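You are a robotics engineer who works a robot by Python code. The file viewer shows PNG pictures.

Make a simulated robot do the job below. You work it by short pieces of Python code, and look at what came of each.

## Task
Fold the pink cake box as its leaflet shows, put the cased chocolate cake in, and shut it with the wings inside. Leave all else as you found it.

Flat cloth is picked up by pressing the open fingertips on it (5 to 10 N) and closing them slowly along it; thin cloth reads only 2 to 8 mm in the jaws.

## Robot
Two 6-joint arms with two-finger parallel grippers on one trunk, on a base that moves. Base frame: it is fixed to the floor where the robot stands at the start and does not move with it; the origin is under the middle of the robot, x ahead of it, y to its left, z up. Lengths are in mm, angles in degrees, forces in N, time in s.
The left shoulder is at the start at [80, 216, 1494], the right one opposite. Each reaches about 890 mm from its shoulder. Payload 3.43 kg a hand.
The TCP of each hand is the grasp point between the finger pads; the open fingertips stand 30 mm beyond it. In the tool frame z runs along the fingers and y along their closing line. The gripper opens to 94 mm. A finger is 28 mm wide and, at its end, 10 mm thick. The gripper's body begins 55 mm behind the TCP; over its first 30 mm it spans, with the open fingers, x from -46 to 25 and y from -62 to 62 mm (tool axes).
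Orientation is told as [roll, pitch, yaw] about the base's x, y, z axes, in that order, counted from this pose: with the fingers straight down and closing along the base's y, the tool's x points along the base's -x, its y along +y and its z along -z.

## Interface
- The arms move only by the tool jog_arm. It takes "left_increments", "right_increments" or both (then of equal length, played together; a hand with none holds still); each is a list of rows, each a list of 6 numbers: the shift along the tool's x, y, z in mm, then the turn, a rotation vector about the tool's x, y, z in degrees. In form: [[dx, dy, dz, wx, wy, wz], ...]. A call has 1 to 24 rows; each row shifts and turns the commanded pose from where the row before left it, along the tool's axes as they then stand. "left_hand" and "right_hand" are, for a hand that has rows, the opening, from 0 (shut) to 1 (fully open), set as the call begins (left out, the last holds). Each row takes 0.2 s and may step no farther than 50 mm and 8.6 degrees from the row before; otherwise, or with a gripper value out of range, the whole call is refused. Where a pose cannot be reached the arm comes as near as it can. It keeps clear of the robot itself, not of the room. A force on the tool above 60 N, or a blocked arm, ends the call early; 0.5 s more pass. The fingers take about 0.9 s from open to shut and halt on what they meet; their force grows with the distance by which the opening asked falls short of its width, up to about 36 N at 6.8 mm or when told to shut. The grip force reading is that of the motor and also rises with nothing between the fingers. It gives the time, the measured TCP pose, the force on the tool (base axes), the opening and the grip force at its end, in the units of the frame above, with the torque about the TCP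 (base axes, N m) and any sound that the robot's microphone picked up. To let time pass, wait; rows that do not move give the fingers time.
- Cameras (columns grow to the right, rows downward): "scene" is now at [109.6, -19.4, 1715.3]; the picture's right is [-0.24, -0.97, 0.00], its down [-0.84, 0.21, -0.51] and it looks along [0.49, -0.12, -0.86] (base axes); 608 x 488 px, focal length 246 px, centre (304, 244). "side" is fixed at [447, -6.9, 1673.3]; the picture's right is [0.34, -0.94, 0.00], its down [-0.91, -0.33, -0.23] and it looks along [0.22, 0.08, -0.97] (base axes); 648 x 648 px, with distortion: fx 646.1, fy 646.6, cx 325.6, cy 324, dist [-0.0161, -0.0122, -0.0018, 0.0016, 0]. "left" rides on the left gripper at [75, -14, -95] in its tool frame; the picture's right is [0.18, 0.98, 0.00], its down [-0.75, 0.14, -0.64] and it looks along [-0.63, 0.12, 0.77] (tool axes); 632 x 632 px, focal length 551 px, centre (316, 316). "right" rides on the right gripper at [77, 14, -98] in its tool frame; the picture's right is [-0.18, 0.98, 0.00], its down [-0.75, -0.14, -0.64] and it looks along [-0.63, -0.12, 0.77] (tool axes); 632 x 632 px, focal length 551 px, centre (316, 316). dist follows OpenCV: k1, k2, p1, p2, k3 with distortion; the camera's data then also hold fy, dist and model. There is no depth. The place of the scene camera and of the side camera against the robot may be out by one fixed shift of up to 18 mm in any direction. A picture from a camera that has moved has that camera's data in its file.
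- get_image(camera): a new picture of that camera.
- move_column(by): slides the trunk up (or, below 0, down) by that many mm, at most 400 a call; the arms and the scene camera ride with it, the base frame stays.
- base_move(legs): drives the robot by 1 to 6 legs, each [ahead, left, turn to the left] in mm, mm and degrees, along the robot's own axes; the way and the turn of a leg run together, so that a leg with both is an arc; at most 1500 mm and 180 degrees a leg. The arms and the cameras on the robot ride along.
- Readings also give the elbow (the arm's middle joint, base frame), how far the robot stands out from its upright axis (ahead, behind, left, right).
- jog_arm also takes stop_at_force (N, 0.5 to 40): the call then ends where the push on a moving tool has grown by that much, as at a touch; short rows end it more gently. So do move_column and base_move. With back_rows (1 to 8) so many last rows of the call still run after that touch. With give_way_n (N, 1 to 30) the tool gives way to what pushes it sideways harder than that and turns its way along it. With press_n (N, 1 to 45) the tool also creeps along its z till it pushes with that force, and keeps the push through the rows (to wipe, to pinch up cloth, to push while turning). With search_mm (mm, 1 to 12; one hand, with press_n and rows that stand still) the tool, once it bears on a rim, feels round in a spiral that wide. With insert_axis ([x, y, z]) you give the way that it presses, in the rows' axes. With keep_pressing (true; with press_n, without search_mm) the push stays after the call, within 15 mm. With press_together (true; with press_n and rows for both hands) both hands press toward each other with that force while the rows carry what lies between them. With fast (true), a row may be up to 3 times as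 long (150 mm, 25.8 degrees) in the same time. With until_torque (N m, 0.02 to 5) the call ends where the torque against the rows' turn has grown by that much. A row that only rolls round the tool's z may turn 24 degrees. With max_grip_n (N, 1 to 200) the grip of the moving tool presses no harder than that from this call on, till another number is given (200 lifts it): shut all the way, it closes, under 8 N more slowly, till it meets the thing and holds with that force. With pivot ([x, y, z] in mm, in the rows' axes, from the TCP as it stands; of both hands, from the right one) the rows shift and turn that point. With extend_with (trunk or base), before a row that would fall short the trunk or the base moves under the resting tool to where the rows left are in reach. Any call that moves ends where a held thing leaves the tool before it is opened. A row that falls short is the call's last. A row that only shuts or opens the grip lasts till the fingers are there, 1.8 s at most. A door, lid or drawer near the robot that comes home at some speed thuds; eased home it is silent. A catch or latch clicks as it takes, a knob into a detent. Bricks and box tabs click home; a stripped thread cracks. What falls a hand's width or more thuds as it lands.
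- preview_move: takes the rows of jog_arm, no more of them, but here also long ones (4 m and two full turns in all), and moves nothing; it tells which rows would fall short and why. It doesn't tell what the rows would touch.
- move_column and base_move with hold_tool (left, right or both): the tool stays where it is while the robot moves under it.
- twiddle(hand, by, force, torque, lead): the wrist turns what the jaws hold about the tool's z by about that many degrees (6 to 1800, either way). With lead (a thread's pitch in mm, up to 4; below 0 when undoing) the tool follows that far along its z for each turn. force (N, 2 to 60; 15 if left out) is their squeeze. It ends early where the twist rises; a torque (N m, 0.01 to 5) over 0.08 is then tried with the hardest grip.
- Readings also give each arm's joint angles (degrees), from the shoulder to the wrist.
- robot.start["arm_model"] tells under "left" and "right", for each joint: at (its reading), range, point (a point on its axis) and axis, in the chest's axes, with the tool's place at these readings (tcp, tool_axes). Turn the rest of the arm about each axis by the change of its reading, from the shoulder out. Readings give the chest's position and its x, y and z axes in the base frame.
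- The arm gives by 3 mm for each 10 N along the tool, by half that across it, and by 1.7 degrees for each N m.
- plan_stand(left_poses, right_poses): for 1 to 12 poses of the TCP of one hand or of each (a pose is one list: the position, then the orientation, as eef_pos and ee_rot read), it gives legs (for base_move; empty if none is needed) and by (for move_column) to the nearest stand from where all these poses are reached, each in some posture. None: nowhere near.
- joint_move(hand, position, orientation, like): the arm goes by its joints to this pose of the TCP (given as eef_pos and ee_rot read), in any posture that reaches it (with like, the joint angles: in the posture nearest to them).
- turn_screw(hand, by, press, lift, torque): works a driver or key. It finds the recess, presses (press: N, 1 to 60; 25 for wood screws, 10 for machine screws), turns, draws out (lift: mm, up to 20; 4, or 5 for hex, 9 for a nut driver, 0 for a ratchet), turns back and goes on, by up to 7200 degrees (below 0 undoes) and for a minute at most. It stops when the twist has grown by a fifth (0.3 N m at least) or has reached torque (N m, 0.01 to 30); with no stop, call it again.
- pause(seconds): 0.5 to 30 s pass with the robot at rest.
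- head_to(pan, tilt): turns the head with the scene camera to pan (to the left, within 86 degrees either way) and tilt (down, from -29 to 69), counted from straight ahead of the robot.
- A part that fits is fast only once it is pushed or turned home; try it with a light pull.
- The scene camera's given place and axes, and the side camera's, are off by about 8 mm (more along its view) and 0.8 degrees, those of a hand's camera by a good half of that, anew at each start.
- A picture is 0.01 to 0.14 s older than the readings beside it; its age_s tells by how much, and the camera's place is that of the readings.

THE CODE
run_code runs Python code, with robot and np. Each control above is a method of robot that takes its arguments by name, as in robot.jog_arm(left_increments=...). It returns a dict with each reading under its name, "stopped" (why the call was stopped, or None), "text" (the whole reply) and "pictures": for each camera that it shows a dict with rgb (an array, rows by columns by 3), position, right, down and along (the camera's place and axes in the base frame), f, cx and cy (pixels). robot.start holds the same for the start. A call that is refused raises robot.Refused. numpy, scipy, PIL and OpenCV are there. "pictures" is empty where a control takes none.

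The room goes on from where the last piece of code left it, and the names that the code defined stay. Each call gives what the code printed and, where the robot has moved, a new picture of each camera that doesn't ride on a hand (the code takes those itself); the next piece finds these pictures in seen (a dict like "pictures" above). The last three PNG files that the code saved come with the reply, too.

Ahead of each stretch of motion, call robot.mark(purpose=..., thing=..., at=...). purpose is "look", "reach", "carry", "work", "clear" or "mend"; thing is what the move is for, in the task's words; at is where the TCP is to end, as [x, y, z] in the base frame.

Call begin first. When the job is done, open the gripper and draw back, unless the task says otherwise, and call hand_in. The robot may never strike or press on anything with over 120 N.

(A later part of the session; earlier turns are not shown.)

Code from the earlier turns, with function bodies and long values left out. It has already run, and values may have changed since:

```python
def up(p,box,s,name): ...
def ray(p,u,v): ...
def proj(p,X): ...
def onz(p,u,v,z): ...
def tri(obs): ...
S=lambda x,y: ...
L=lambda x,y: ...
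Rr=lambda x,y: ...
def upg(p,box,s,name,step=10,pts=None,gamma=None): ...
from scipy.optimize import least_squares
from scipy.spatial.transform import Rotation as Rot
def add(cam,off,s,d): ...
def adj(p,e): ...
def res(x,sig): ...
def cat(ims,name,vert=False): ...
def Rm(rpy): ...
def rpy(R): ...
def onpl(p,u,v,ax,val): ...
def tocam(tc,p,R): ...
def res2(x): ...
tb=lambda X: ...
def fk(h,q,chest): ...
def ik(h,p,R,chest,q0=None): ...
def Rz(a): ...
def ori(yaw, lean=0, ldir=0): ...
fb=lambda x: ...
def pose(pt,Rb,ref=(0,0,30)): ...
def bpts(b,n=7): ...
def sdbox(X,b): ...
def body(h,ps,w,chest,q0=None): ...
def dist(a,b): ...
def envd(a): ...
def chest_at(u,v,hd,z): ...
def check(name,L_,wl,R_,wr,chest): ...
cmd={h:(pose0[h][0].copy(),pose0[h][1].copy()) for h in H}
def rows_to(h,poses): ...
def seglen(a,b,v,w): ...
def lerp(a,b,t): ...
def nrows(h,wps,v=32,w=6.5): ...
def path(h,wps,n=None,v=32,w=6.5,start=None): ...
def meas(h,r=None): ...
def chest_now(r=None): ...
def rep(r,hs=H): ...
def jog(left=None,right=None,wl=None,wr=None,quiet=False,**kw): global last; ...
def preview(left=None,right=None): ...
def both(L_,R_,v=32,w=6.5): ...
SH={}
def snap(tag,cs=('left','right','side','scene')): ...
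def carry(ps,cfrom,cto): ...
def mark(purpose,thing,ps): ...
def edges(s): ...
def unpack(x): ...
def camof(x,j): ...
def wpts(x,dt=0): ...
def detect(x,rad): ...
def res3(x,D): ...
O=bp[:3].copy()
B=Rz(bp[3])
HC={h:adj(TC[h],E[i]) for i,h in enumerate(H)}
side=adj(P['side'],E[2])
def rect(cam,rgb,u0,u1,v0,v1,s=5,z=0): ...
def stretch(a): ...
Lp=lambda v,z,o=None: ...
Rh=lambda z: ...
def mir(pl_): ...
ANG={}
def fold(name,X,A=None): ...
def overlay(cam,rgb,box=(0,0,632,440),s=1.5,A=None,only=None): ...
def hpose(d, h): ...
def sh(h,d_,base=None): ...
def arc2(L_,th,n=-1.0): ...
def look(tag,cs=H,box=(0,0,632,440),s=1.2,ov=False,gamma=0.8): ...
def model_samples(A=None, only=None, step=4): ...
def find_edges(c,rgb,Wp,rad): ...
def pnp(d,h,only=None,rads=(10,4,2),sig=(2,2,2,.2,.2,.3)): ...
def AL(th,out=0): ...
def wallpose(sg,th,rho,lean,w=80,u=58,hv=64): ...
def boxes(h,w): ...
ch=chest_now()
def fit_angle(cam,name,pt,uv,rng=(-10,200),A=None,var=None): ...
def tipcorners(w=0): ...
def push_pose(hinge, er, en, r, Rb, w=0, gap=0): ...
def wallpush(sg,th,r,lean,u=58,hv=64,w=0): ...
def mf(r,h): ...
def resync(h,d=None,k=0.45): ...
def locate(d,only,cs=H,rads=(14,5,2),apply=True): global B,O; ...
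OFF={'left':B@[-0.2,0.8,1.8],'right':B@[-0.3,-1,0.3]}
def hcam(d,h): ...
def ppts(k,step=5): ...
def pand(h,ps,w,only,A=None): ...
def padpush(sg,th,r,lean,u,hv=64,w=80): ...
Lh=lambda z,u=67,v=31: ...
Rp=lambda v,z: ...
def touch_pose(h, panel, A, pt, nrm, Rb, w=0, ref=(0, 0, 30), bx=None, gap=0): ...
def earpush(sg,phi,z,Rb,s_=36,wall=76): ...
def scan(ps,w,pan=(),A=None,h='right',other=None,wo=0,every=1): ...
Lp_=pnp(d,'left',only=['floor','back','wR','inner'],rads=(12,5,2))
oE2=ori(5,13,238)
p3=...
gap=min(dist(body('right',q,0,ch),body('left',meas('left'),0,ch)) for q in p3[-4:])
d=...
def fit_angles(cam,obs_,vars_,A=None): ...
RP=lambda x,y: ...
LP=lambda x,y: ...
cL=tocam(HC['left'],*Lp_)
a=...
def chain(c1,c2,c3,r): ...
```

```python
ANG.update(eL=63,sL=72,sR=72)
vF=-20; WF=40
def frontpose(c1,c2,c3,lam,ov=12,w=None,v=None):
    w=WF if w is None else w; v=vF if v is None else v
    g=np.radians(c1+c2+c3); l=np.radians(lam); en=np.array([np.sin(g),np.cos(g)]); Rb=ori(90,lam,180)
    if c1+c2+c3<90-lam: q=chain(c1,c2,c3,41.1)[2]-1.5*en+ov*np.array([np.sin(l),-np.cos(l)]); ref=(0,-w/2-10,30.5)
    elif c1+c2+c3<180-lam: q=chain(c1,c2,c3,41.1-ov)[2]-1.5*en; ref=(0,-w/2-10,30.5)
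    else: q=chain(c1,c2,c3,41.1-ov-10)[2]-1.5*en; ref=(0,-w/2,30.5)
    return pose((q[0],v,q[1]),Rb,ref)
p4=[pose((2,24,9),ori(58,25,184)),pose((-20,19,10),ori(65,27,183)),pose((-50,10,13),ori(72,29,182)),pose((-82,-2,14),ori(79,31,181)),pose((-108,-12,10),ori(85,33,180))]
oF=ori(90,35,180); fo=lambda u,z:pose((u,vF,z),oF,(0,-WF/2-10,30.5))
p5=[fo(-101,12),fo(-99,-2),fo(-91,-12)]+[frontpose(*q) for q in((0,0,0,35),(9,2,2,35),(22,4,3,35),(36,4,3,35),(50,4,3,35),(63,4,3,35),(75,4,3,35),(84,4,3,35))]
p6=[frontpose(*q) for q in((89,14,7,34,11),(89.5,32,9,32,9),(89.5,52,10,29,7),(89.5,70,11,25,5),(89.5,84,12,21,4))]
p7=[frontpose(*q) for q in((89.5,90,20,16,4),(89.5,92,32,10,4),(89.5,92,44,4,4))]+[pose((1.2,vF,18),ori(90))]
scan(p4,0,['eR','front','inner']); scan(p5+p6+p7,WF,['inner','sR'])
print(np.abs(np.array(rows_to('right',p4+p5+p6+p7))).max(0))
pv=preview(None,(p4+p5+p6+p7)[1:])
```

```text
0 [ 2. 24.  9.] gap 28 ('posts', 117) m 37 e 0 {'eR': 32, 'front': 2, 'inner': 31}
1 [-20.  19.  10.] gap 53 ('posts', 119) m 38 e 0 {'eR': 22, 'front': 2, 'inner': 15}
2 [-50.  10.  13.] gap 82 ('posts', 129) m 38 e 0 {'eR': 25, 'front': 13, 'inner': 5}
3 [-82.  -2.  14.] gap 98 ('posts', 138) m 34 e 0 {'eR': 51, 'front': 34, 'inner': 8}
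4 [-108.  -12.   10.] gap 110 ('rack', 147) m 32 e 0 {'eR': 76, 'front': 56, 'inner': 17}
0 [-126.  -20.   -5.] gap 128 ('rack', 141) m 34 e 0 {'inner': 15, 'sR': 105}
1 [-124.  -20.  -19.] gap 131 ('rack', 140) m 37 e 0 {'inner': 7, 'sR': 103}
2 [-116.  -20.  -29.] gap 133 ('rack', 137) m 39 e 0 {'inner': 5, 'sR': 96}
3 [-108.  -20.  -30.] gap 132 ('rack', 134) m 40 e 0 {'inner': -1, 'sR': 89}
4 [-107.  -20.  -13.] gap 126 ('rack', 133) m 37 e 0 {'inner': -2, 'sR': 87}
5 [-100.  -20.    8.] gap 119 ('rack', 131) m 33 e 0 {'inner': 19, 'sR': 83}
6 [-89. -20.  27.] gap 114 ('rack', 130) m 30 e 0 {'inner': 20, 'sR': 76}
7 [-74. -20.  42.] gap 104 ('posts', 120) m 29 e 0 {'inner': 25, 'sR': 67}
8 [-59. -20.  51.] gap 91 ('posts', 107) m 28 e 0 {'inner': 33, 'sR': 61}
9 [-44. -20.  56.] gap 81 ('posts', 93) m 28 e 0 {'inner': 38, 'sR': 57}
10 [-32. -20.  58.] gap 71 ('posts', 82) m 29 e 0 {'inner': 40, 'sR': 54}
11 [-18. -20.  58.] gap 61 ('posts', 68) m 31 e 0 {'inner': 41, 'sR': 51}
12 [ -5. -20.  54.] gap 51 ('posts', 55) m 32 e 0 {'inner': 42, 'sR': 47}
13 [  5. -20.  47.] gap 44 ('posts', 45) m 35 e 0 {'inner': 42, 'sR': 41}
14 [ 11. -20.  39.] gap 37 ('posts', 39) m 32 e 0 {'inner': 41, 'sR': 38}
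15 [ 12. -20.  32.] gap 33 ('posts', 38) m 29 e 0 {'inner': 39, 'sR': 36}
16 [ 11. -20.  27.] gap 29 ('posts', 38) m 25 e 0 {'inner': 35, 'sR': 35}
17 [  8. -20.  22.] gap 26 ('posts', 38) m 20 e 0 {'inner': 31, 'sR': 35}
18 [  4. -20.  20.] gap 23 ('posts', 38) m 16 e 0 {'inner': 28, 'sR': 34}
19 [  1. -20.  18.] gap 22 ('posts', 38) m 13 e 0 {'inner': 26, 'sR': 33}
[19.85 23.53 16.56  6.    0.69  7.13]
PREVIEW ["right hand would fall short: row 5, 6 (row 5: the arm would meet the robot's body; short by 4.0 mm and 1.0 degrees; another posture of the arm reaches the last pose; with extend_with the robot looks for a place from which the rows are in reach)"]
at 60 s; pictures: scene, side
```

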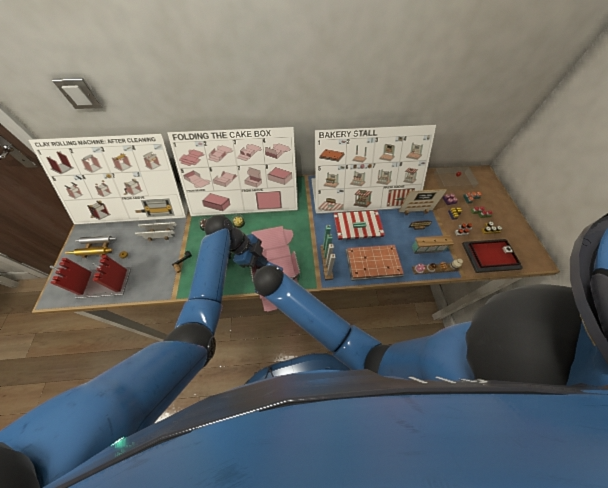

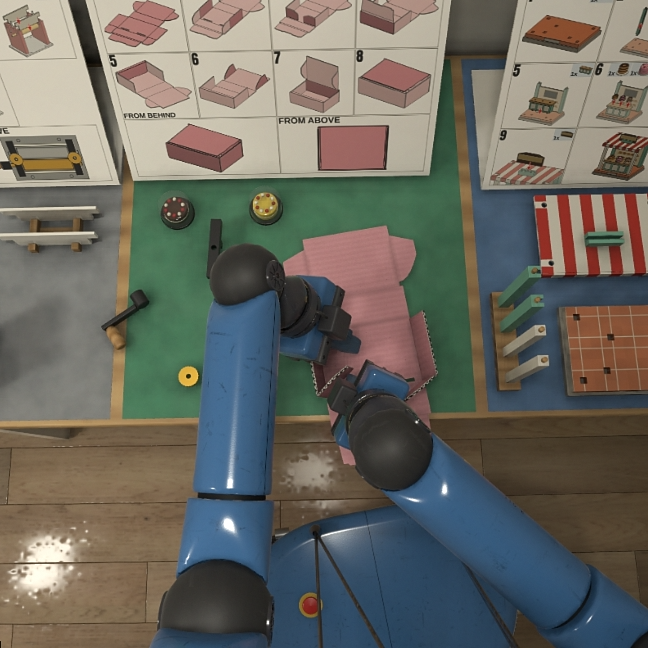

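```python
p4=[pose((2,24,9),ori(58,24,184)),pose((-20,19,10),ori(65,24,183)),pose((-50,10,12),ori(73,25,182)),pose((-82,-2,13),ori(80,25,181)),pose((-106,-12,10),ori(86,25,180))]
fo=lambda u,z,l:pose((u,vF,z),ori(90,l,180),(0,-WF/2-10,30.5))
p5=[fo(-96,14,26),fo(-97,-1,28),fo(-91,-12,32)]+[frontpose(*q) for q in((0,0,0,35),(9,2,2,35),(22,4,3,35),(36,4,3,35),(50,4,3,35),(63,4,3,35),(75,4,3,35),(84,4,3,35))]
pv=preview(None,p4+p5)
if 'every row' in pv['text']:
    mark('reach','front wall of the pink cake box',p5[3])
    r=jog(None,p4,quiet=True); d0=snap('e0')
    mark('work','front wall of the pink cake box',p5[-1])
    r=jog(None,p5,wr=WF); d=look('e1')
    cat([upg(q['side'],(290,320,460,470),4.4,'tmp_.jpg',step=20) for q in (d0,d)],'b.png')
```

```text
PREVIEW ['every row is in reach']
left tip [61.6 20.2  5.4] meas-cmd [ 1.   0.9 11.8] [-0.2 -0.3 -0.2] F [-2.7  0.7 26.9] T [-0.06  0.1   0.03] w 0.0 g 18.4
right tip [-31.1 -21.6  56.9] meas-cmd [ 1.2 -1.7 -0.8] [ 0.1 -0.1 -0.1] F [-1.5  0.8 -0.1] T [0.02 0.01 0.04] w 39.7 g 0.1
  t 64.2 stopped None ["right joints allow a turn about the tool's z of: [210.0, -120.0]"]
at 64 s; pictures: scene, side, a.png, b.png
```

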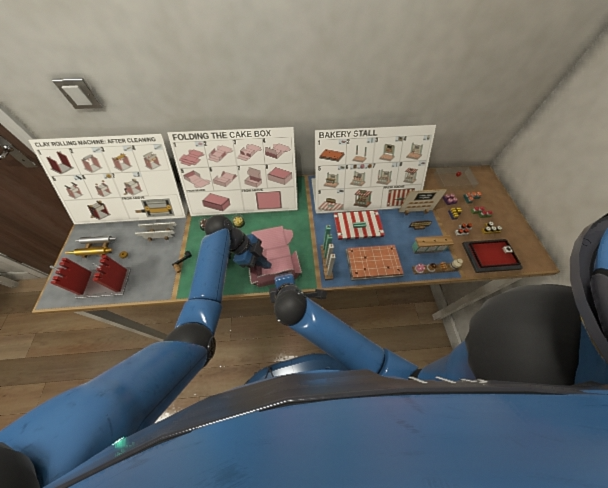

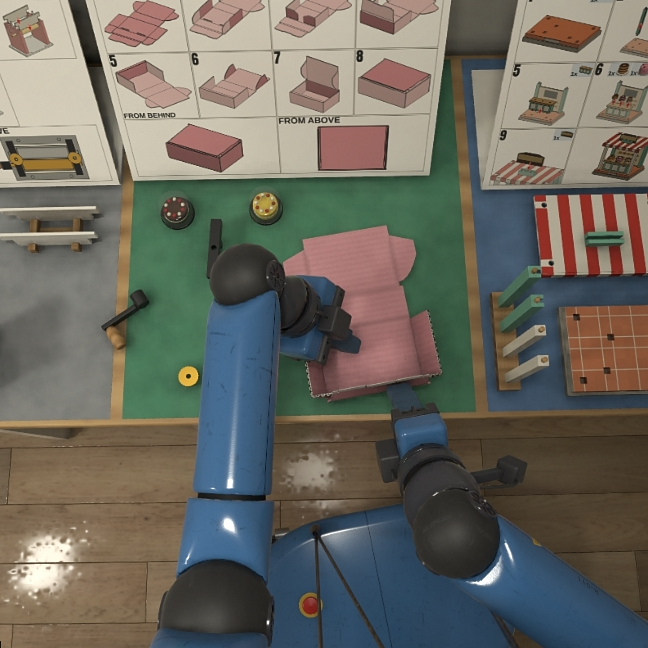

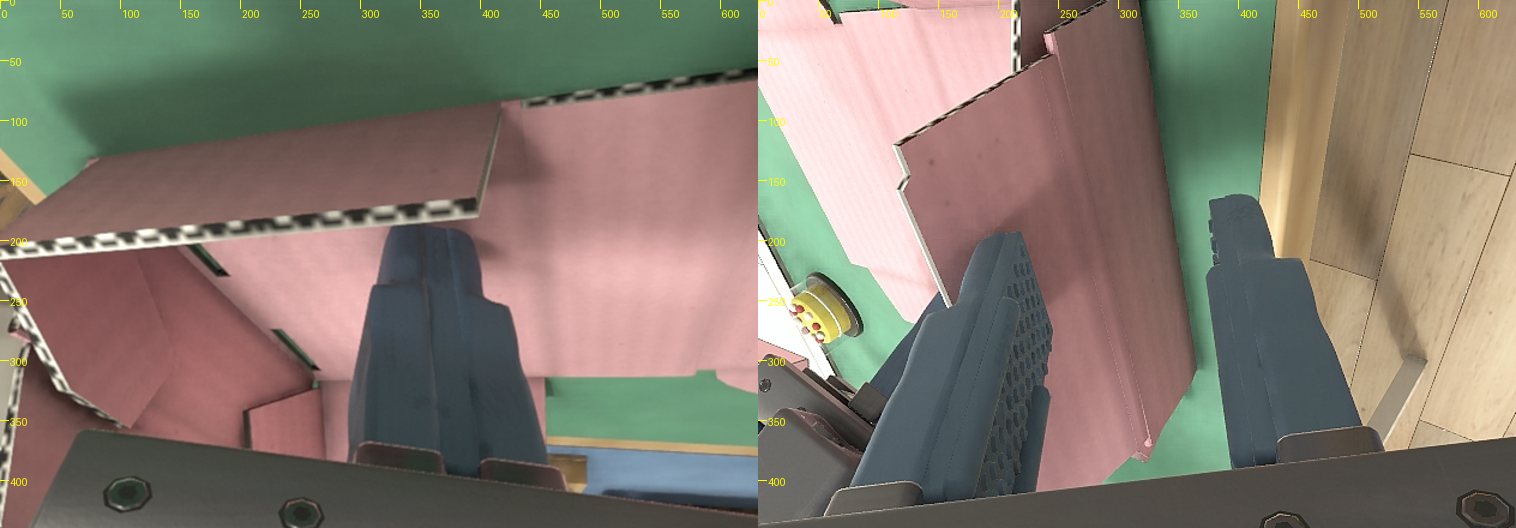

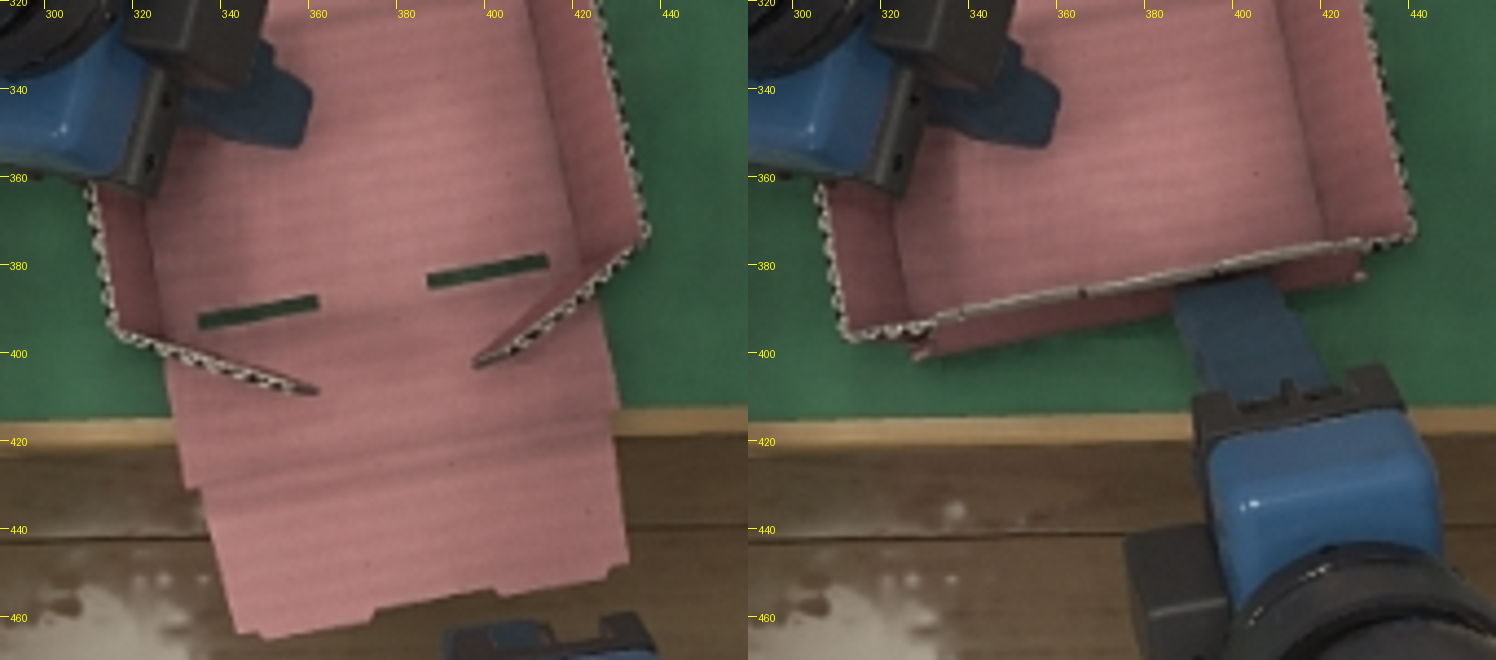

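```python
SP=lambda x,y:np.array([290+(x-748)/4.4,320+y/4.4])
cS=adj(side,np.array([0,0,1.2,0,0,0])); cRr=hcam(d,'right')
ANG.update(front=78,top=10,inner=10,eL=85,eR=85)
ANG.update(fit_angles(cRr,[('inner',(-87.1,-58.4,-3),RP(901,146)),('inner',(-90.1,-50.7,-3),RP(904,190)),('front',(-42.7,-65.5,-3),RP(1053,33)),('front',(-42.7,65.5,-3),RP(1152,440)),('front',(-42.7,65.5,-1.5),SP(918,357),cS),('front',(-42.7,-65.5,-1.5),SP(1365,276),cS)],['front','top','inner']))
ANG.update(fit_angles(cL,[('sL',(85.7,104,0),LP(479,217)),('eL',(-50.6,92.2,0),LP(130,427)),('eL',(-50.6,67.2,0),LP(173,351)),('sL',(1.2,104,-1.5),SP(845,335),cS)],['sL','eL']))
ANG.update(fit_angles(cS,[('sR',(1.2,-104,-1.5),SP(1414,231)),('eR',(-50.6,-67.2,0),LP(249,410),cL)],['sR','eR']))
for k,sg in(('eL',1),('eR',-1)): print(k,fold(k,[(-30.5,sg*102.1,-1.5),(-50.6,sg*92.2,-1.5),(-50.6,sg*67.2,-1.5)]))
only=['sL','sR','eL','eR','front','top','inner']
cat([overlay(cL,d['left']['rgb'],s=1.2,only=only),overlay(cRr,d['right']['rgb'],s=1.2,only=only)],'a.png')
```

```text
{'front': np.float64(84.5), 'top': np.float64(8.1), 'inner': np.float64(2.3)} res [ 0.2 -1.5  0.4 -1.4  0.1 -0.  -0.5  4.  -1.5 -1.5 -0.4 -1.4]
{'sL': np.float64(61.1), 'eL': np.float64(84.3)} res [10.6  2.7 -2.1  0.6  2.   7.2  0.2  0.9]
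{'sR': np.float64(61.1), 'eR': np.float64(85.1)} res [ 0.4  1.5  0.  -0. ]
eL [[-1.97 54.81 47.1 ]
 [-3.98 32.52 48.11]
 [-3.98 20.43 26.22]]
eR [[ -1.51 -54.8   47.13]
 [ -3.22 -32.48  48.16]
 [ -3.22 -20.38  26.28]]
at 64 s; pictures: a.png
```

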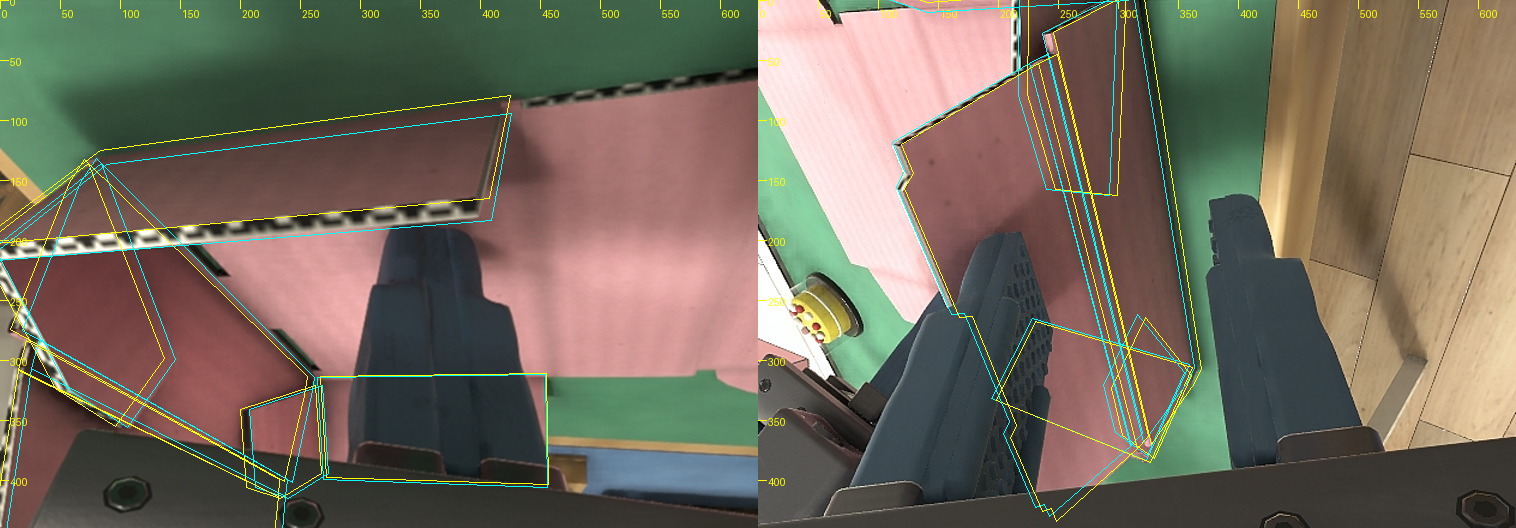

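```python
import time, math
def ear_pts():
    poly=np.array([(0,37.3),(31.5,37.3),(51,27.8),(51,4),(0,4)]); out=[]
    for a,b in zip(poly,poly[1:]): out+=list(np.linspace(a,b,int(np.linalg.norm(b-a)/0.7),endpoint=False))
    return np.array(out)
EP=ear_pts()
def earX(th,ph,P_=EP):
    t=math.radians(th); f=math.radians(ph); ew=np.array([0,math.cos(t),math.sin(t)]); n=np.array([0,-math.sin(t),math.cos(t)]); es=np.array([-math.cos(f),0,0])+math.sin(f)*n
    X=np.array([1.2,64,-1.5])+P_[:,:1]*es+P_[:,1:]*ew
    return X,np.array([math.sin(f),0,0])+math.cos(f)*n
def panels(c):
    C2,C3,E_=chain(*c,39); return [(np.array([-2,-1.5]),C2,64.5),(C2,C3,60.2),(C3,E_,59.5),(np.array([-2,-1.5]),np.array([88,-1.5]),64)]
def sim(traj,mu,th=72,ph=63,ks=0.96,ke=0.44,th0=72,ph0=63,show=True,sub=14,hold=None):
    q=np.array([th,ph],float); ft=[np.zeros(3) for _ in range(4)]; kn=4.; out=[]; prev=panels(traj[0])
    for a,b in zip(traj,traj[1:]):
        n=int(max(8,np.abs(np.subtract(b,a)).max())*sub)
        for i in range(n):
            c=np.add(a,np.subtract(b,a)*(i+1)/n); pn=panels(c); X,dn=earX(*q)
            M=-np.array([ks*(q[0]-th0),ke*(q[1]-ph0)+20*max(0,q[1]-140)]); K=np.diag([ks,ke+20*(q[1]>140)])+np.eye(2)*1.0; act=[]
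            for j,(p0,p1,hw) in enumerate(pn):
                e=p1-p0; t=np.clip((X[:,[0,2]]-p0)@e/(e@e),0,1); Y=np.c_[p0[0]+t*e[0],np.minimum(X[:,1],hw),p0[1]+t*e[1]]
                dd=np.linalg.norm(X-Y,axis=1); k=dd.argmin()
                if dd[k]>=2.9: ft[j][:]=0; continue
                nr=(X[k]-Y[k])/dd[k]; N_=kn*(2.9-dd[k]); yo=prev[j][0]+t[k]*(prev[j][1]-prev[j][0])
                ft[j]+=kn*np.array([Y[k,0]-yo[0],0,Y[k,2]-yo[1]]); ft[j]-=nr*(nr@ft[j]); m=np.linalg.norm(ft[j])
                if m>mu*N_: ft[j]*=mu*N_/m
                J=np.array([[0,-(X[k,2]+1.5),X[k,1]-64],EP[k,0]*dn]); M+=J@(N_*nr+ft[j]); K=K+kn*J@J.T*math.pi/180; act.append((j,J,N_))
            dq=np.linalg.solve(K,M); q+=dq
            for j,J,_ in act: ft[j]-=kn*(dq@J)*math.pi/180
            prev=pn
        out.append((tuple(b),q.round().tolist(),round(sum(a_[2] for a_ in act),1)))
    if show: print('mu',mu,*out)
    return out
t0=time.time()
roll=[(89.5,14,4),(89.5,32,6),(89.5,52,8),(89.5,70,9),(89.5,84,10),(89.5,92,30),(89.5,92,60),(89.5,90,88)]
for mu in (0.3,0.5,0.8):
    sim([(25,3,2),(84.5,8,2)]+roll,mu)
print(time.time()-t0)
```

```text
mu 0.3 ((84.5, 8, 2), [63.0, 87.0], np.float64(0.4)) ((89.5, 14, 4), [65.0, 92.0], np.float64(0.6)) ((89.5, 32, 6), [68.0, 96.0], np.float64(0.6)) ((89.5, 52, 8), [73.0, 103.0], np.float64(1.1)) ((89.5, 70, 9), [81.0, 106.0], np.float64(1.4)) ((89.5, 84, 10), [88.0, 95.0], np.float64(0.9)) ((89.5, 92, 30), [89.0, 90.0], np.float64(1.3)) ((89.5, 92, 60), [89.0, 90.0], np.float64(1.2)) ((89.5, 90, 88), [89.0, 90.0], np.float64(0.9))
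mu 0.5 ((84.5, 8, 2), [60.0, 87.0], np.float64(0.4)) ((89.5, 14, 4), [61.0, 92.0], np.float64(0.6)) ((89.5, 32, 6), [63.0, 98.0], np.float64(0.8)) ((89.5, 52, 8), [67.0, 106.0], np.float64(1.8)) ((89.5, 70, 9), [74.0, 117.0], np.float64(4.5)) ((89.5, 84, 10), [86.0, 125.0], np.float64(5.6)) ((89.5, 92, 30), [92.0, 100.0], np.float64(4.9)) ((89.5, 92, 60), [80.0, 89.0], np.float64(12.7)) ((89.5, 90, 88), [88.0, 90.0], np.float64(2.2))
mu 0.8 ((84.5, 8, 2), [60.0, 86.0], np.float64(0.4)) ((89.5, 14, 4), [60.0, 92.0], np.float64(0.7)) ((89.5, 32, 6), [61.0, 98.0], np.float64(1.1)) ((89.5, 52, 8), [63.0, 105.0], np.float64(5.6)) ((89.5, 70, 9), [59.0, 95.0], np.float64(14.0)) ((89.5, 84, 10), [62.0, 97.0], np.float64(10.6)) ((89.5, 92, 30), [62.0, 98.0], np.float64(11.7)) ((89.5, 92, 60), [61.0, 100.0], np.float64(11.4)) ((89.5, 90, 88), [64.0, 91.0], np.float64(16.5))
1.7448790073394775
at 64 s; pictures: none, as the robot has not moved
```

```python
mark('work','inner wall of the pink cake box',p6[-1])
r=jog(None,p6[:3]); d=look('e2')
cat([upg(q['side'],(290,300,460,450),4.4,'tmp_.jpg',step=20) for q in (SH['e1'],d)],'b.png')
```

```text
left tip [61.6 20.2  5.4] meas-cmd [ 1.   0.9 11.8] [-0.2 -0.3 -0.2] F [-2.  -0.  26.1] T [-0.04  0.11 -0.01] w 0.0 g 18.9
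right tip [  5.1 -21.6  46.9] meas-cmd [-0.2 -1.6  0.2] [-0.1 -0.2  0. ] F [-1.6  0.1  1.5] T [ 0.01 -0.05 -0.02] w 39.8 g 0.1
  t 65.3 stopped None ["right joints allow a turn about the tool's z of: [220.0, -110.0]"]
at 65 s; pictures: scene, side, a.png, b.png
```

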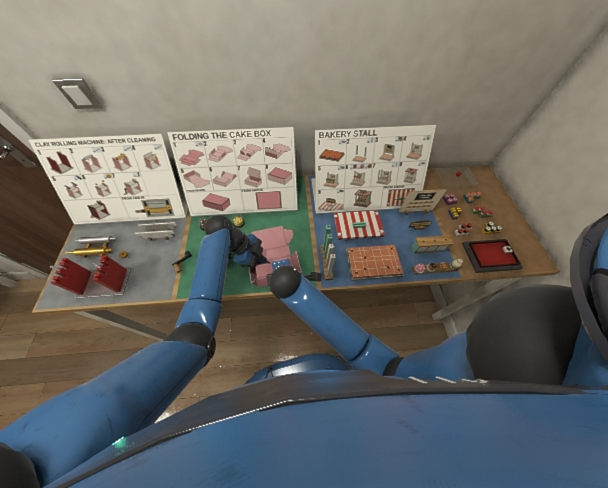

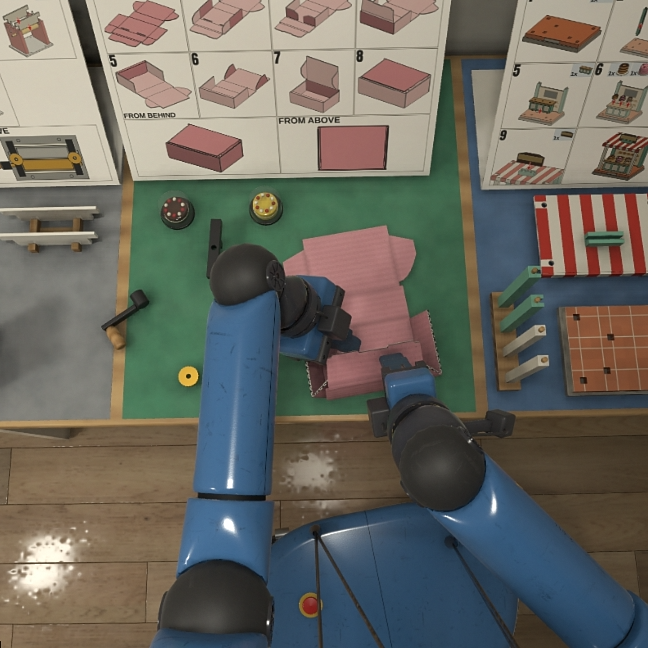

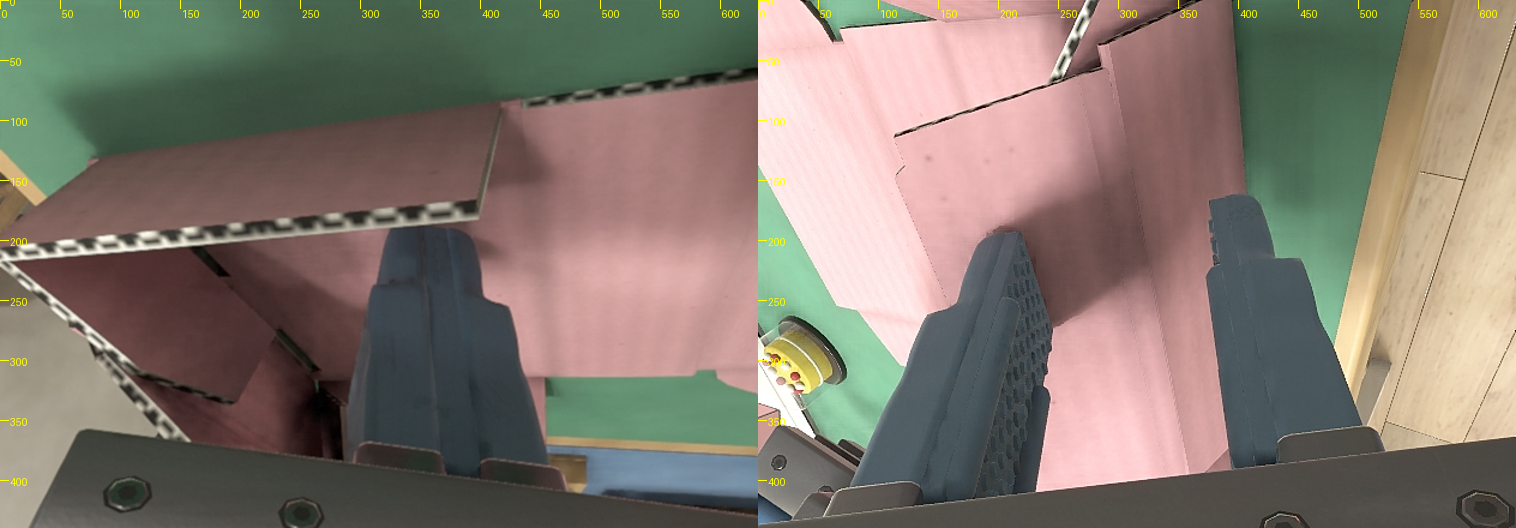

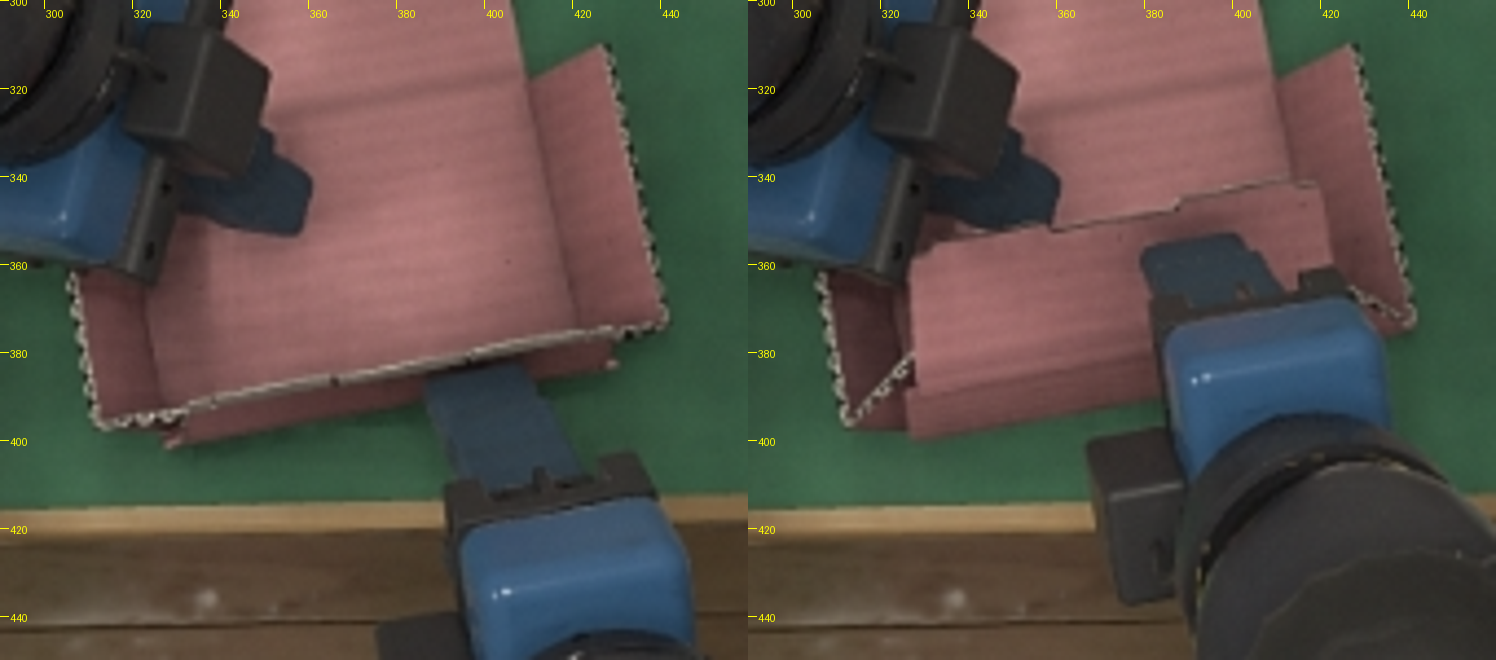

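```python
SP=lambda x,y:np.array([290+(x-748)/4.4,300+y/4.4]); cRr=hcam(d,'right')
ANG.update(front=90,top=50,inner=10,eL=112,eR=112)
ANG.update(fit_angles(cRr,[('inner',(-87.1,-58.4,-3),RP(895,137)),('inner',(-90.1,-50.7,-3),RP(896,176)),('front',(-42.7,-65.5,-3),RP(1112,45)),('top',(-49,-61.2,-3),RP(1078,78))],['front','top','inner']))
ANG.update(fit_angles(cL,[('sL',(85.7,104,0),LP(479,219)),('eL',(-50.6,92.2,0),LP(238,402)),('eL',(-50.6,67.2,0),LP(276,332)),('sL',(1.2,104,-1.5),SP(845,424),cS)],['sL','eL'])); ANG['eR']=ANG['eL']
oP=ori(-180,18,0); Lpin=lambda z,v=64,u=62:pose((u,v,z),oP)
def swing(yaw,lean,u,v,z,tilt=4,w=80):
    # pivot: corner (x=-14) of the first finger's pad edge; the hand leans toward the second finger
    Rb=ori(yaw,lean,90+yaw)@Rot.from_euler('y',tilt,degrees=True).as_matrix()
    return pose((u,v,z),Rb,(-14,-w/2,30.5))
def onflap(yaw,lean,back,r_,v,A,w=80):
    # first finger's tip lying on the inner wall, pad edge centre at r_
    Rb=Rot.from_euler('y',-back,degrees=True).as_matrix()@ori(yaw,lean,90+yaw)
    g=np.radians(sum(A)); en=np.array([np.sin(g),0,np.cos(g)]); q=chain(*A,r_)[2]
    c=np.array([(sx*14,-dy,0) for sx in(-1,1) for dy in(0,10)])@Rb.T
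    return pose(np.array([q[0],v,q[1]])-(1.5+(c@en).max())*en,Rb,(0,-w/2,30.5))
A0=(ANG['front'],ANG['top'],ANG['inner'])
ps=[onflap(90,29,0,24,-20,A0),onflap(120,25,4,22,-20,A0),onflap(150,22,10,20,-20,A0),onflap(176,21,16,18,-20,A0),onflap(178,20,16,18,8,A0),onflap(178,9,4,18,13,(90,88,5)),onflap(130,12,0,18,0,(90,88,5)),onflap(90,12,0,22,-30,(90,90,10))]
for q in ps:
    print('second pad',tb(q[0]+q[1]@[-14,40,30]).round(),tb(q[0]+q[1]@[14,40,30]).round()); check('z',Lpin(9),3,q,80,ch)
check('fin',Lpin(9),3,pose((1.2,-30,18),ori(90)),30,ch)
```

```text
{'front': np.float64(101.3), 'top': np.float64(41.0), 'inner': np.float64(-1.7)} res [ 0.3 -0.7  0.2  0.7 -1.1 -0.6  0.9 -1.1]
{'sL': np.float64(60.6), 'eL': np.float64(120.3)} res [10.4 -1.  -0.4  0.6  0.9  0.1 -0.1  0.7]
second pad [-43.  -6.  22.] [-43. -34.  22.]
z: gap 41 | L ('bar1', 62) low 82 q [ -19.   27.   62.    6. -107.  200.] e0 m-28 | R ('posts', 53) low 91 q [-38. -10. 112. -18. -79. -52.] e0 m35
second pad [-44. -44.  23.] [-30. -68.  24.]
z: gap 51 | L ('bar1', 62) low 82 q [ -19.   27.   62.    6. -107.  200.] e0 m-28 | R ('posts', -3) low 93 q [-25. -14. 116.   1. -74. -95.] e0 m31
second pad [-22. -77.  23.] [  2. -91.  27.]
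z: gap 50 | L ('bar1', 62) low 82 q [ -19.   27.   62.    6. -107.  200.] e0 m-28 | R ('posts', 3) low 92 q [ -14.  -11.  114.   13.  -78. -137.] e0 m33
second pad [ 10. -94.  27.] [ 37. -96.  34.]
z: gap 48 | L ('bar1', 62) low 82 q [ -19.   27.   62.    6. -107.  200.] e0 m-28 | R ('posts', 8) low 95 q [ -11.   -7.  111.   17.  -83. -167.] e0 m5
second pad [ 12. -67.  29.] [ 39. -68.  36.]
z: gap 37 | L ('bar1', 62) low 82 q [ -19.   27.   62.    6. -107.  200.] e0 m-28 | R ('posts', 37) low 99 q [-16.  -5. 110.  15. -83. 197.] e0 m-25
second pad [  7. -66.  29.] [ 34. -67.  30.]
z: gap 28 | L ('bar1', 62) low 82 q [ -19.   27.   62.    6. -107.  200.] e0 m-28 | R ('posts', 67) low 110 q [ -21.    4.  101.    7.  -98. -156.] e0 m16
second pad [-47. -40.  24.] [-29. -61.  24.]
z: gap 37 | L ('bar1', 62) low 82 q [ -19.   27.   62.    6. -107.  200.] e0 m-28 | R ('posts', 25) low 105 q [ -25.   -3.  108.    3.  -94. -104.] e0 m21
second pad [-52. -16.  21.] [-52. -44.  21.]
z: gap 45 | L ('bar1', 62) low 82 q [ -19.   27.   62.    6. -107.  200.] e0 m-28 | R ('posts', 29) low 102 q [-30.  -3. 108.  -6. -94. -60.] e0 m21
fin: gap 22 | L ('bar1', 62) low 82 q [ -19.   27.   62.    6. -107.  200.] e0 m-28 | R ('posts', 28) low 103 q [ -26.    5.   97.    0. -102.  -64.] e0 m13
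at 65 s; pictures: none, as the robot has not moved
```

```python
q=tb(cmd['right'][0]+cmd['right'][1]@[0,-30,30.5]); C2,C3,_=chain(*A0,0); rc=np.linalg.norm(q[[0,2]]-C3); print('r contact',rc)
prA=[frontpose(c1,c2,0,29,41.1-rc) for c1,c2 in((97,41),(90,43),(85,45))]
cmd['left']=sh('left',(1.8,0.8,0))
l0=cmd['left']; ltip=tb(l0[0]+30*l0[1][:,2]); print(ltip)
plA=[l0,l0,sh('left',(0,0,6)),sh('left',(0,0,16))]
plA+=path('left',[pose((70,30,34),ori(-128,25,55)),pose((72,46,54),ori(-150,20,30))],start=plA[-1],w=7.5)
plB=path('left',[pose((70,60,52),ori(-172,17,8)),Lpin(47,u=68)],n=6,start=plA[-1])+[Lpin(34,u=66),Lpin(18,u=63),Lpin(9)]
A1=dict(ANG,front=85,top=45,inner=0,eL=87,eR=87)
scan(plA[3:],0,['sL','eL','inner'],A1,h='left',other=prA[-1],wo=40); scan(plB,56,['sL','eL','inner','floor'],A1,h='left',other=prA[-1],wo=40)
print(np.abs(np.array(rows_to('left',plA+plB))).max(0)); pv=preview(plA+plB,prA)
```

```text
r contact 27.870247806153344
[62.27 20.25 -6.5 ]
0 [62. 20.  9.] gap 53 ('bar1', 35) m 19 e 0 {'sL': 23, 'eL': 48, 'inner': 19}
1 [64. 23. 16.] gap 54 ('bar1', 44) m 17 e 0 {'sL': 25, 'eL': 50, 'inner': 27}
2 [68. 28. 29.] gap 56 ('bar1', 64) m 13 e 0 {'sL': 27, 'eL': 53, 'inner': 31}
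3 [70. 33. 38.] gap 58 ('bar1', 78) m 10 e 0 {'sL': 28, 'eL': 54, 'inner': 31}
4 [71. 38. 44.] gap 60 ('bar1', 89) m 8 e 0 {'sL': 27, 'eL': 54, 'inner': 31}
5 [72. 43. 51.] gap 62 ('bar1', 93) m 5 e 0 {'sL': 26, 'eL': 55, 'inner': 33}
6 [72. 46. 54.] gap 62 ('bar1', 92) m 4 e 0 {'sL': 26, 'eL': 56, 'inner': 33}
0 [72. 48. 54.] gap 62 ('bar1', 78) m 4 e 0 {'sL': 13, 'eL': 45, 'inner': 27, 'floor': 49}
1 [71. 52. 53.] gap 60 ('bar1', 72) m 3 e 0 {'sL': 13, 'eL': 48, 'inner': 31, 'floor': 48}
2 [70. 56. 53.] gap 57 ('bar1', 67) m 3 e 0 {'sL': 13, 'eL': 51, 'inner': 36, 'floor': 47}
3 [70. 59. 52.] gap 55 ('bar1', 63) m 2 e 0 {'sL': 13, 'eL': 54, 'inner': 39, 'floor': 47}
4 [69. 62. 49.] gap 53 ('bar1', 59) m 2 e 0 {'sL': 11, 'eL': 55, 'inner': 36, 'floor': 44}
5 [68. 64. 47.] gap 53 ('bar1', 57) m 2 e 0 {'sL': 10, 'eL': 54, 'inner': 34, 'floor': 42}
6 [66. 64. 34.] gap 52 ('bar1', 54) m 4 e 0 {'sL': 7, 'eL': 51, 'inner': 35, 'floor': 29}
7 [63. 64. 18.] gap 52 ('bar1', 49) m 7 e 0 {'sL': 7, 'eL': 48, 'inner': 37, 'floor': 13}
8 [62. 64.  9.] gap 54 ('bar1', 48) m 8 e 0 {'sL': 7, 'eL': 48, 'inner': 36, 'floor': 4}
[ 5.    2.81 16.14  3.11  2.57  6.47]
PREVIEW ['every row is in reach']
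at 65 s; pictures: scene, side
```

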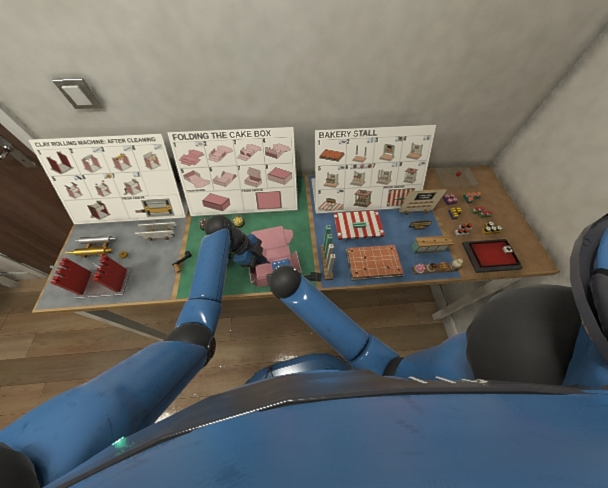

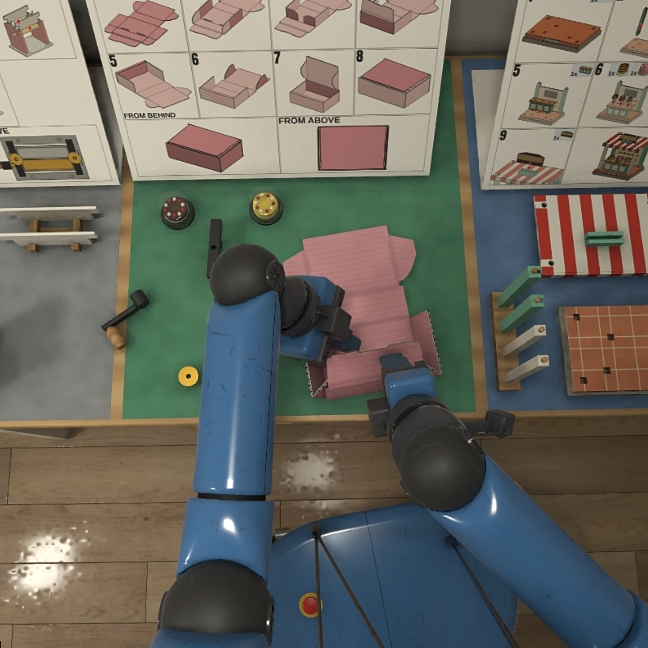

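```python
oP=ori(-180,12,0)
plA=[l0,l0,l0,sh('left',(0,0,7)),sh('left',(0,0,17))]
plA+=path('left',[pose((70,30,34),ori(-128,24,55)),pose((72,46,54),ori(-150,17,35))],start=plA[-1],w=7.5)
plB=path('left',[pose((70,60,52),ori(-172,13,10)),Lpin(47,u=68)],n=6,start=plA[-1])+[Lpin(34,u=67),Lpin(17,u=65),Lpin(7,u=64)]
mark('mend','left side wall of the pink cake box',plB[-1])
r=jog(plA,prA,quiet=True); r=jog(plB,None,wl=56); d=look('e3')
upg(d['side'],(280,290,470,440),5,'b.png',step=20)
```

```text
left tip [60.2 63.8  8.7] meas-cmd [-3.7 -0.5  1.7] [0.5 0.1 0. ] F [0.9 0.3 0. ] T [-0.03  0.01 -0.02] w 56.4 g 0.0
right tip [ -8.2 -20.2  52.9] meas-cmd [ 2.9 -0.2  0.8] [-0.1 -0.3  0. ] F [-0.   0.4  2.3] T [ 0.02 -0.12 -0.01] w 40.1 g 0.3
  t 70.1 stopped None ["left joints allow a turn about the tool's z of: [10.0, -330.0]"]
at 70 s; pictures: scene, side, a.png, b.png
```

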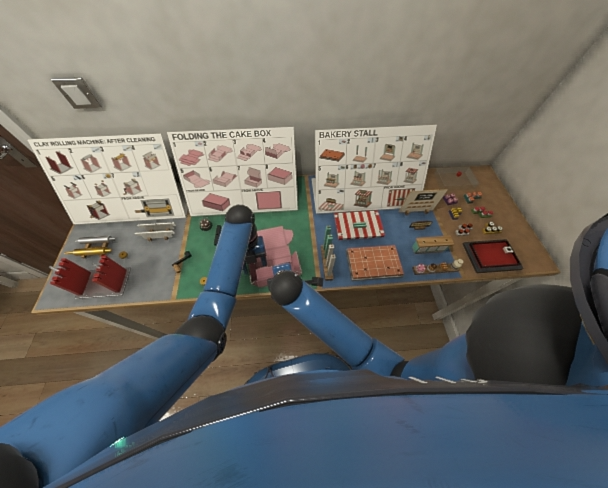

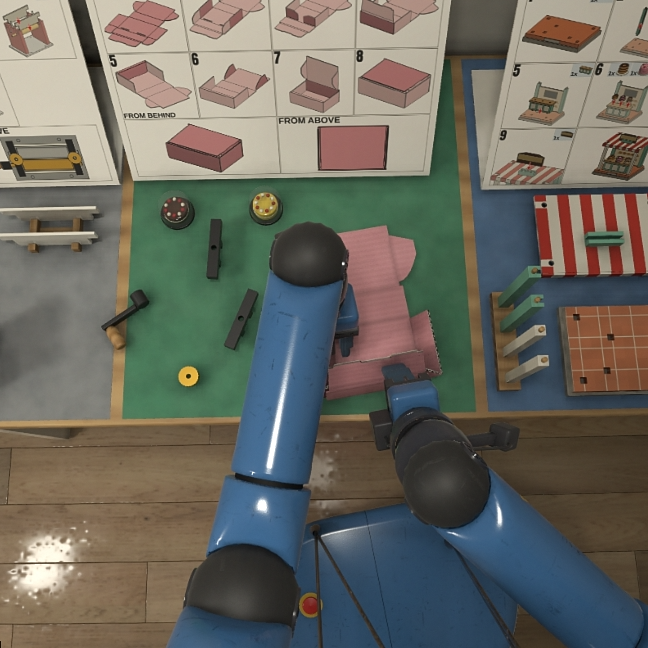

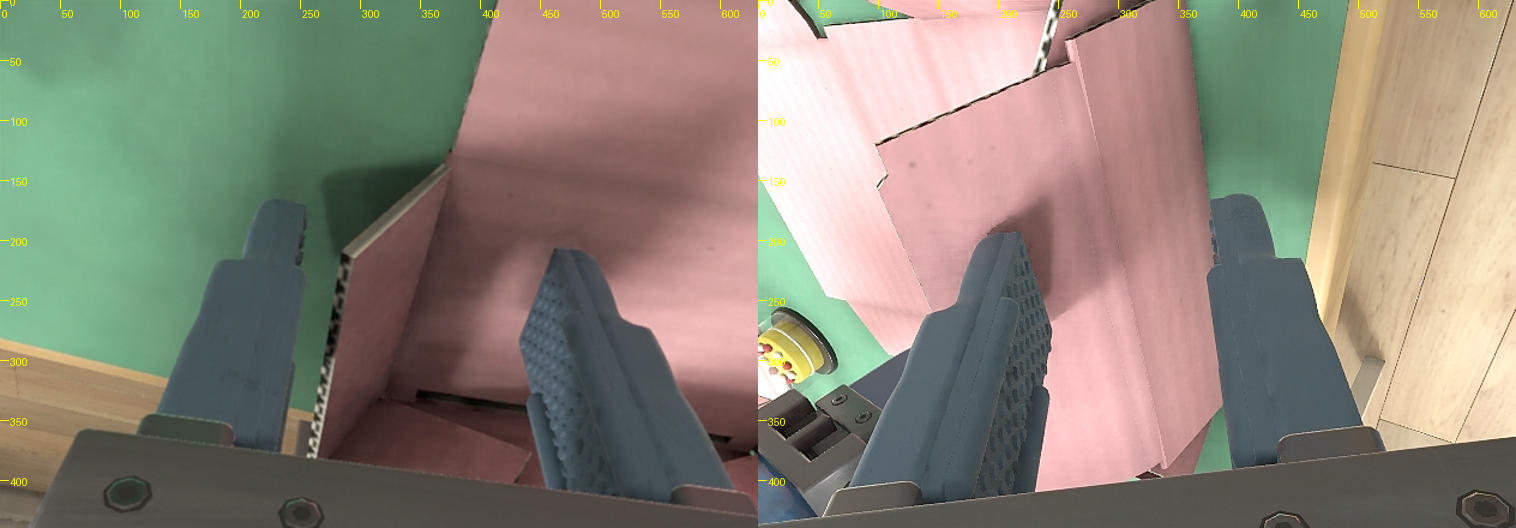

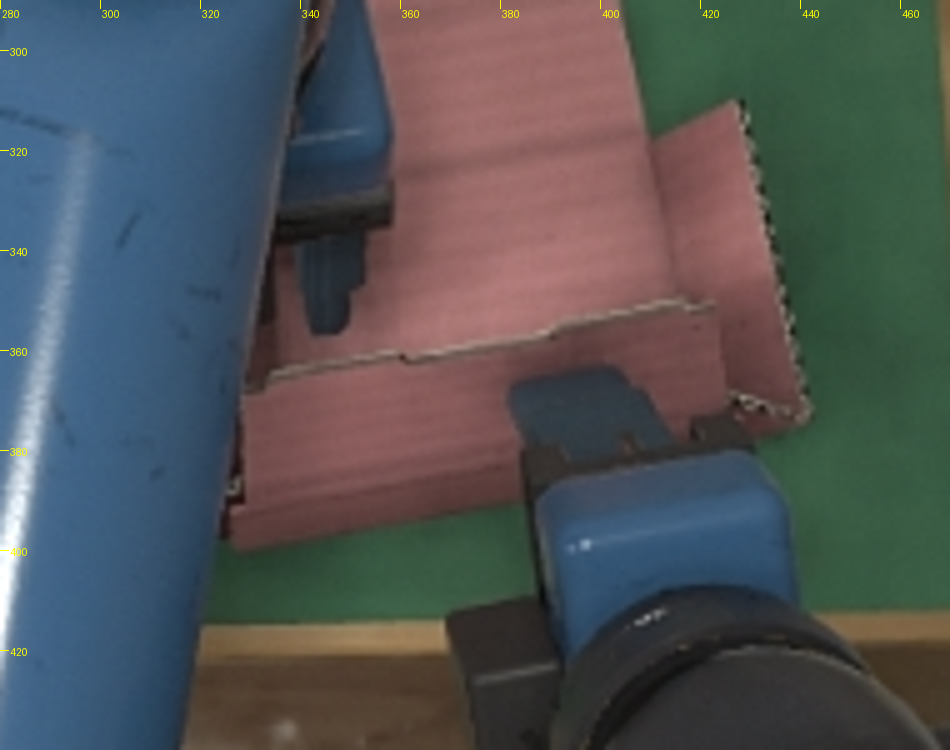

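```python
cRr=hcam(d,'right'); SP=lambda x,y:np.array([280+x/5,290+y/5])
ANG.update(fit_angles(cRr,[('inner',(-87.1,-58.4,-3),RP(878,146)),('inner',(-90.1,-50.7,-3),RP(880,188)),('front',(-42.7,-65.5,-3),RP(1075,40)),('top',(-49,-61.2,-3),RP(1046,72)),('front',(-42.7,65.5,-3),RP(1165,466))],['front','top','inner']))
cLl=hcam(d,'left')
print(tb(onz(cLl,*LP(416,389),O[2])),tb(onz(cLl,*LP(453,153),O[2])),'expect (6.7,53.3) (88,64)', tb(onz(cRr,*RP(826,38),O[2])),'expect (140,-59.5)')
ANG.update(fit_angles(cLl,[('sL',(85.7,104,0),LP(352,256)),('eL',(-50.6,67.2,0),LP(531,454))],['sL','eL'])); ANG['eR']=ANG['eL']
only=['sL','sR','eL','eR','front','top','inner','slL','back']
cat([overlay(cLl,d['left']['rgb'],s=1.2,only=only),overlay(cRr,d['right']['rgb'],s=1.2,only=only)],'a.png')
print(tb(hpose(d,'left')[0]+30*hpose(d,'left')[1][:,2]+OFF['left']))
```

```text
{'front': np.float64(100.9), 'top': np.float64(19.1), 'inner': np.float64(-3.5)} res [ 1.9 -3.5  1.8 -2.1 -2.9 -5.5  1.6 -5.6  0.6 -2.2]
[ 4.41 53.16  0.  ] [87.56 63.57  0.  ] expect (6.7,53.3) (88,64) [137.13 -59.83   0.  ] expect (140,-59.5)
{'sL': np.float64(61.4), 'eL': np.float64(103.8)} res [ 2.9 -5.2 -0.4 -0.1]
[60.51 64.32 10.53]
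at 70 s; pictures: a.png
```

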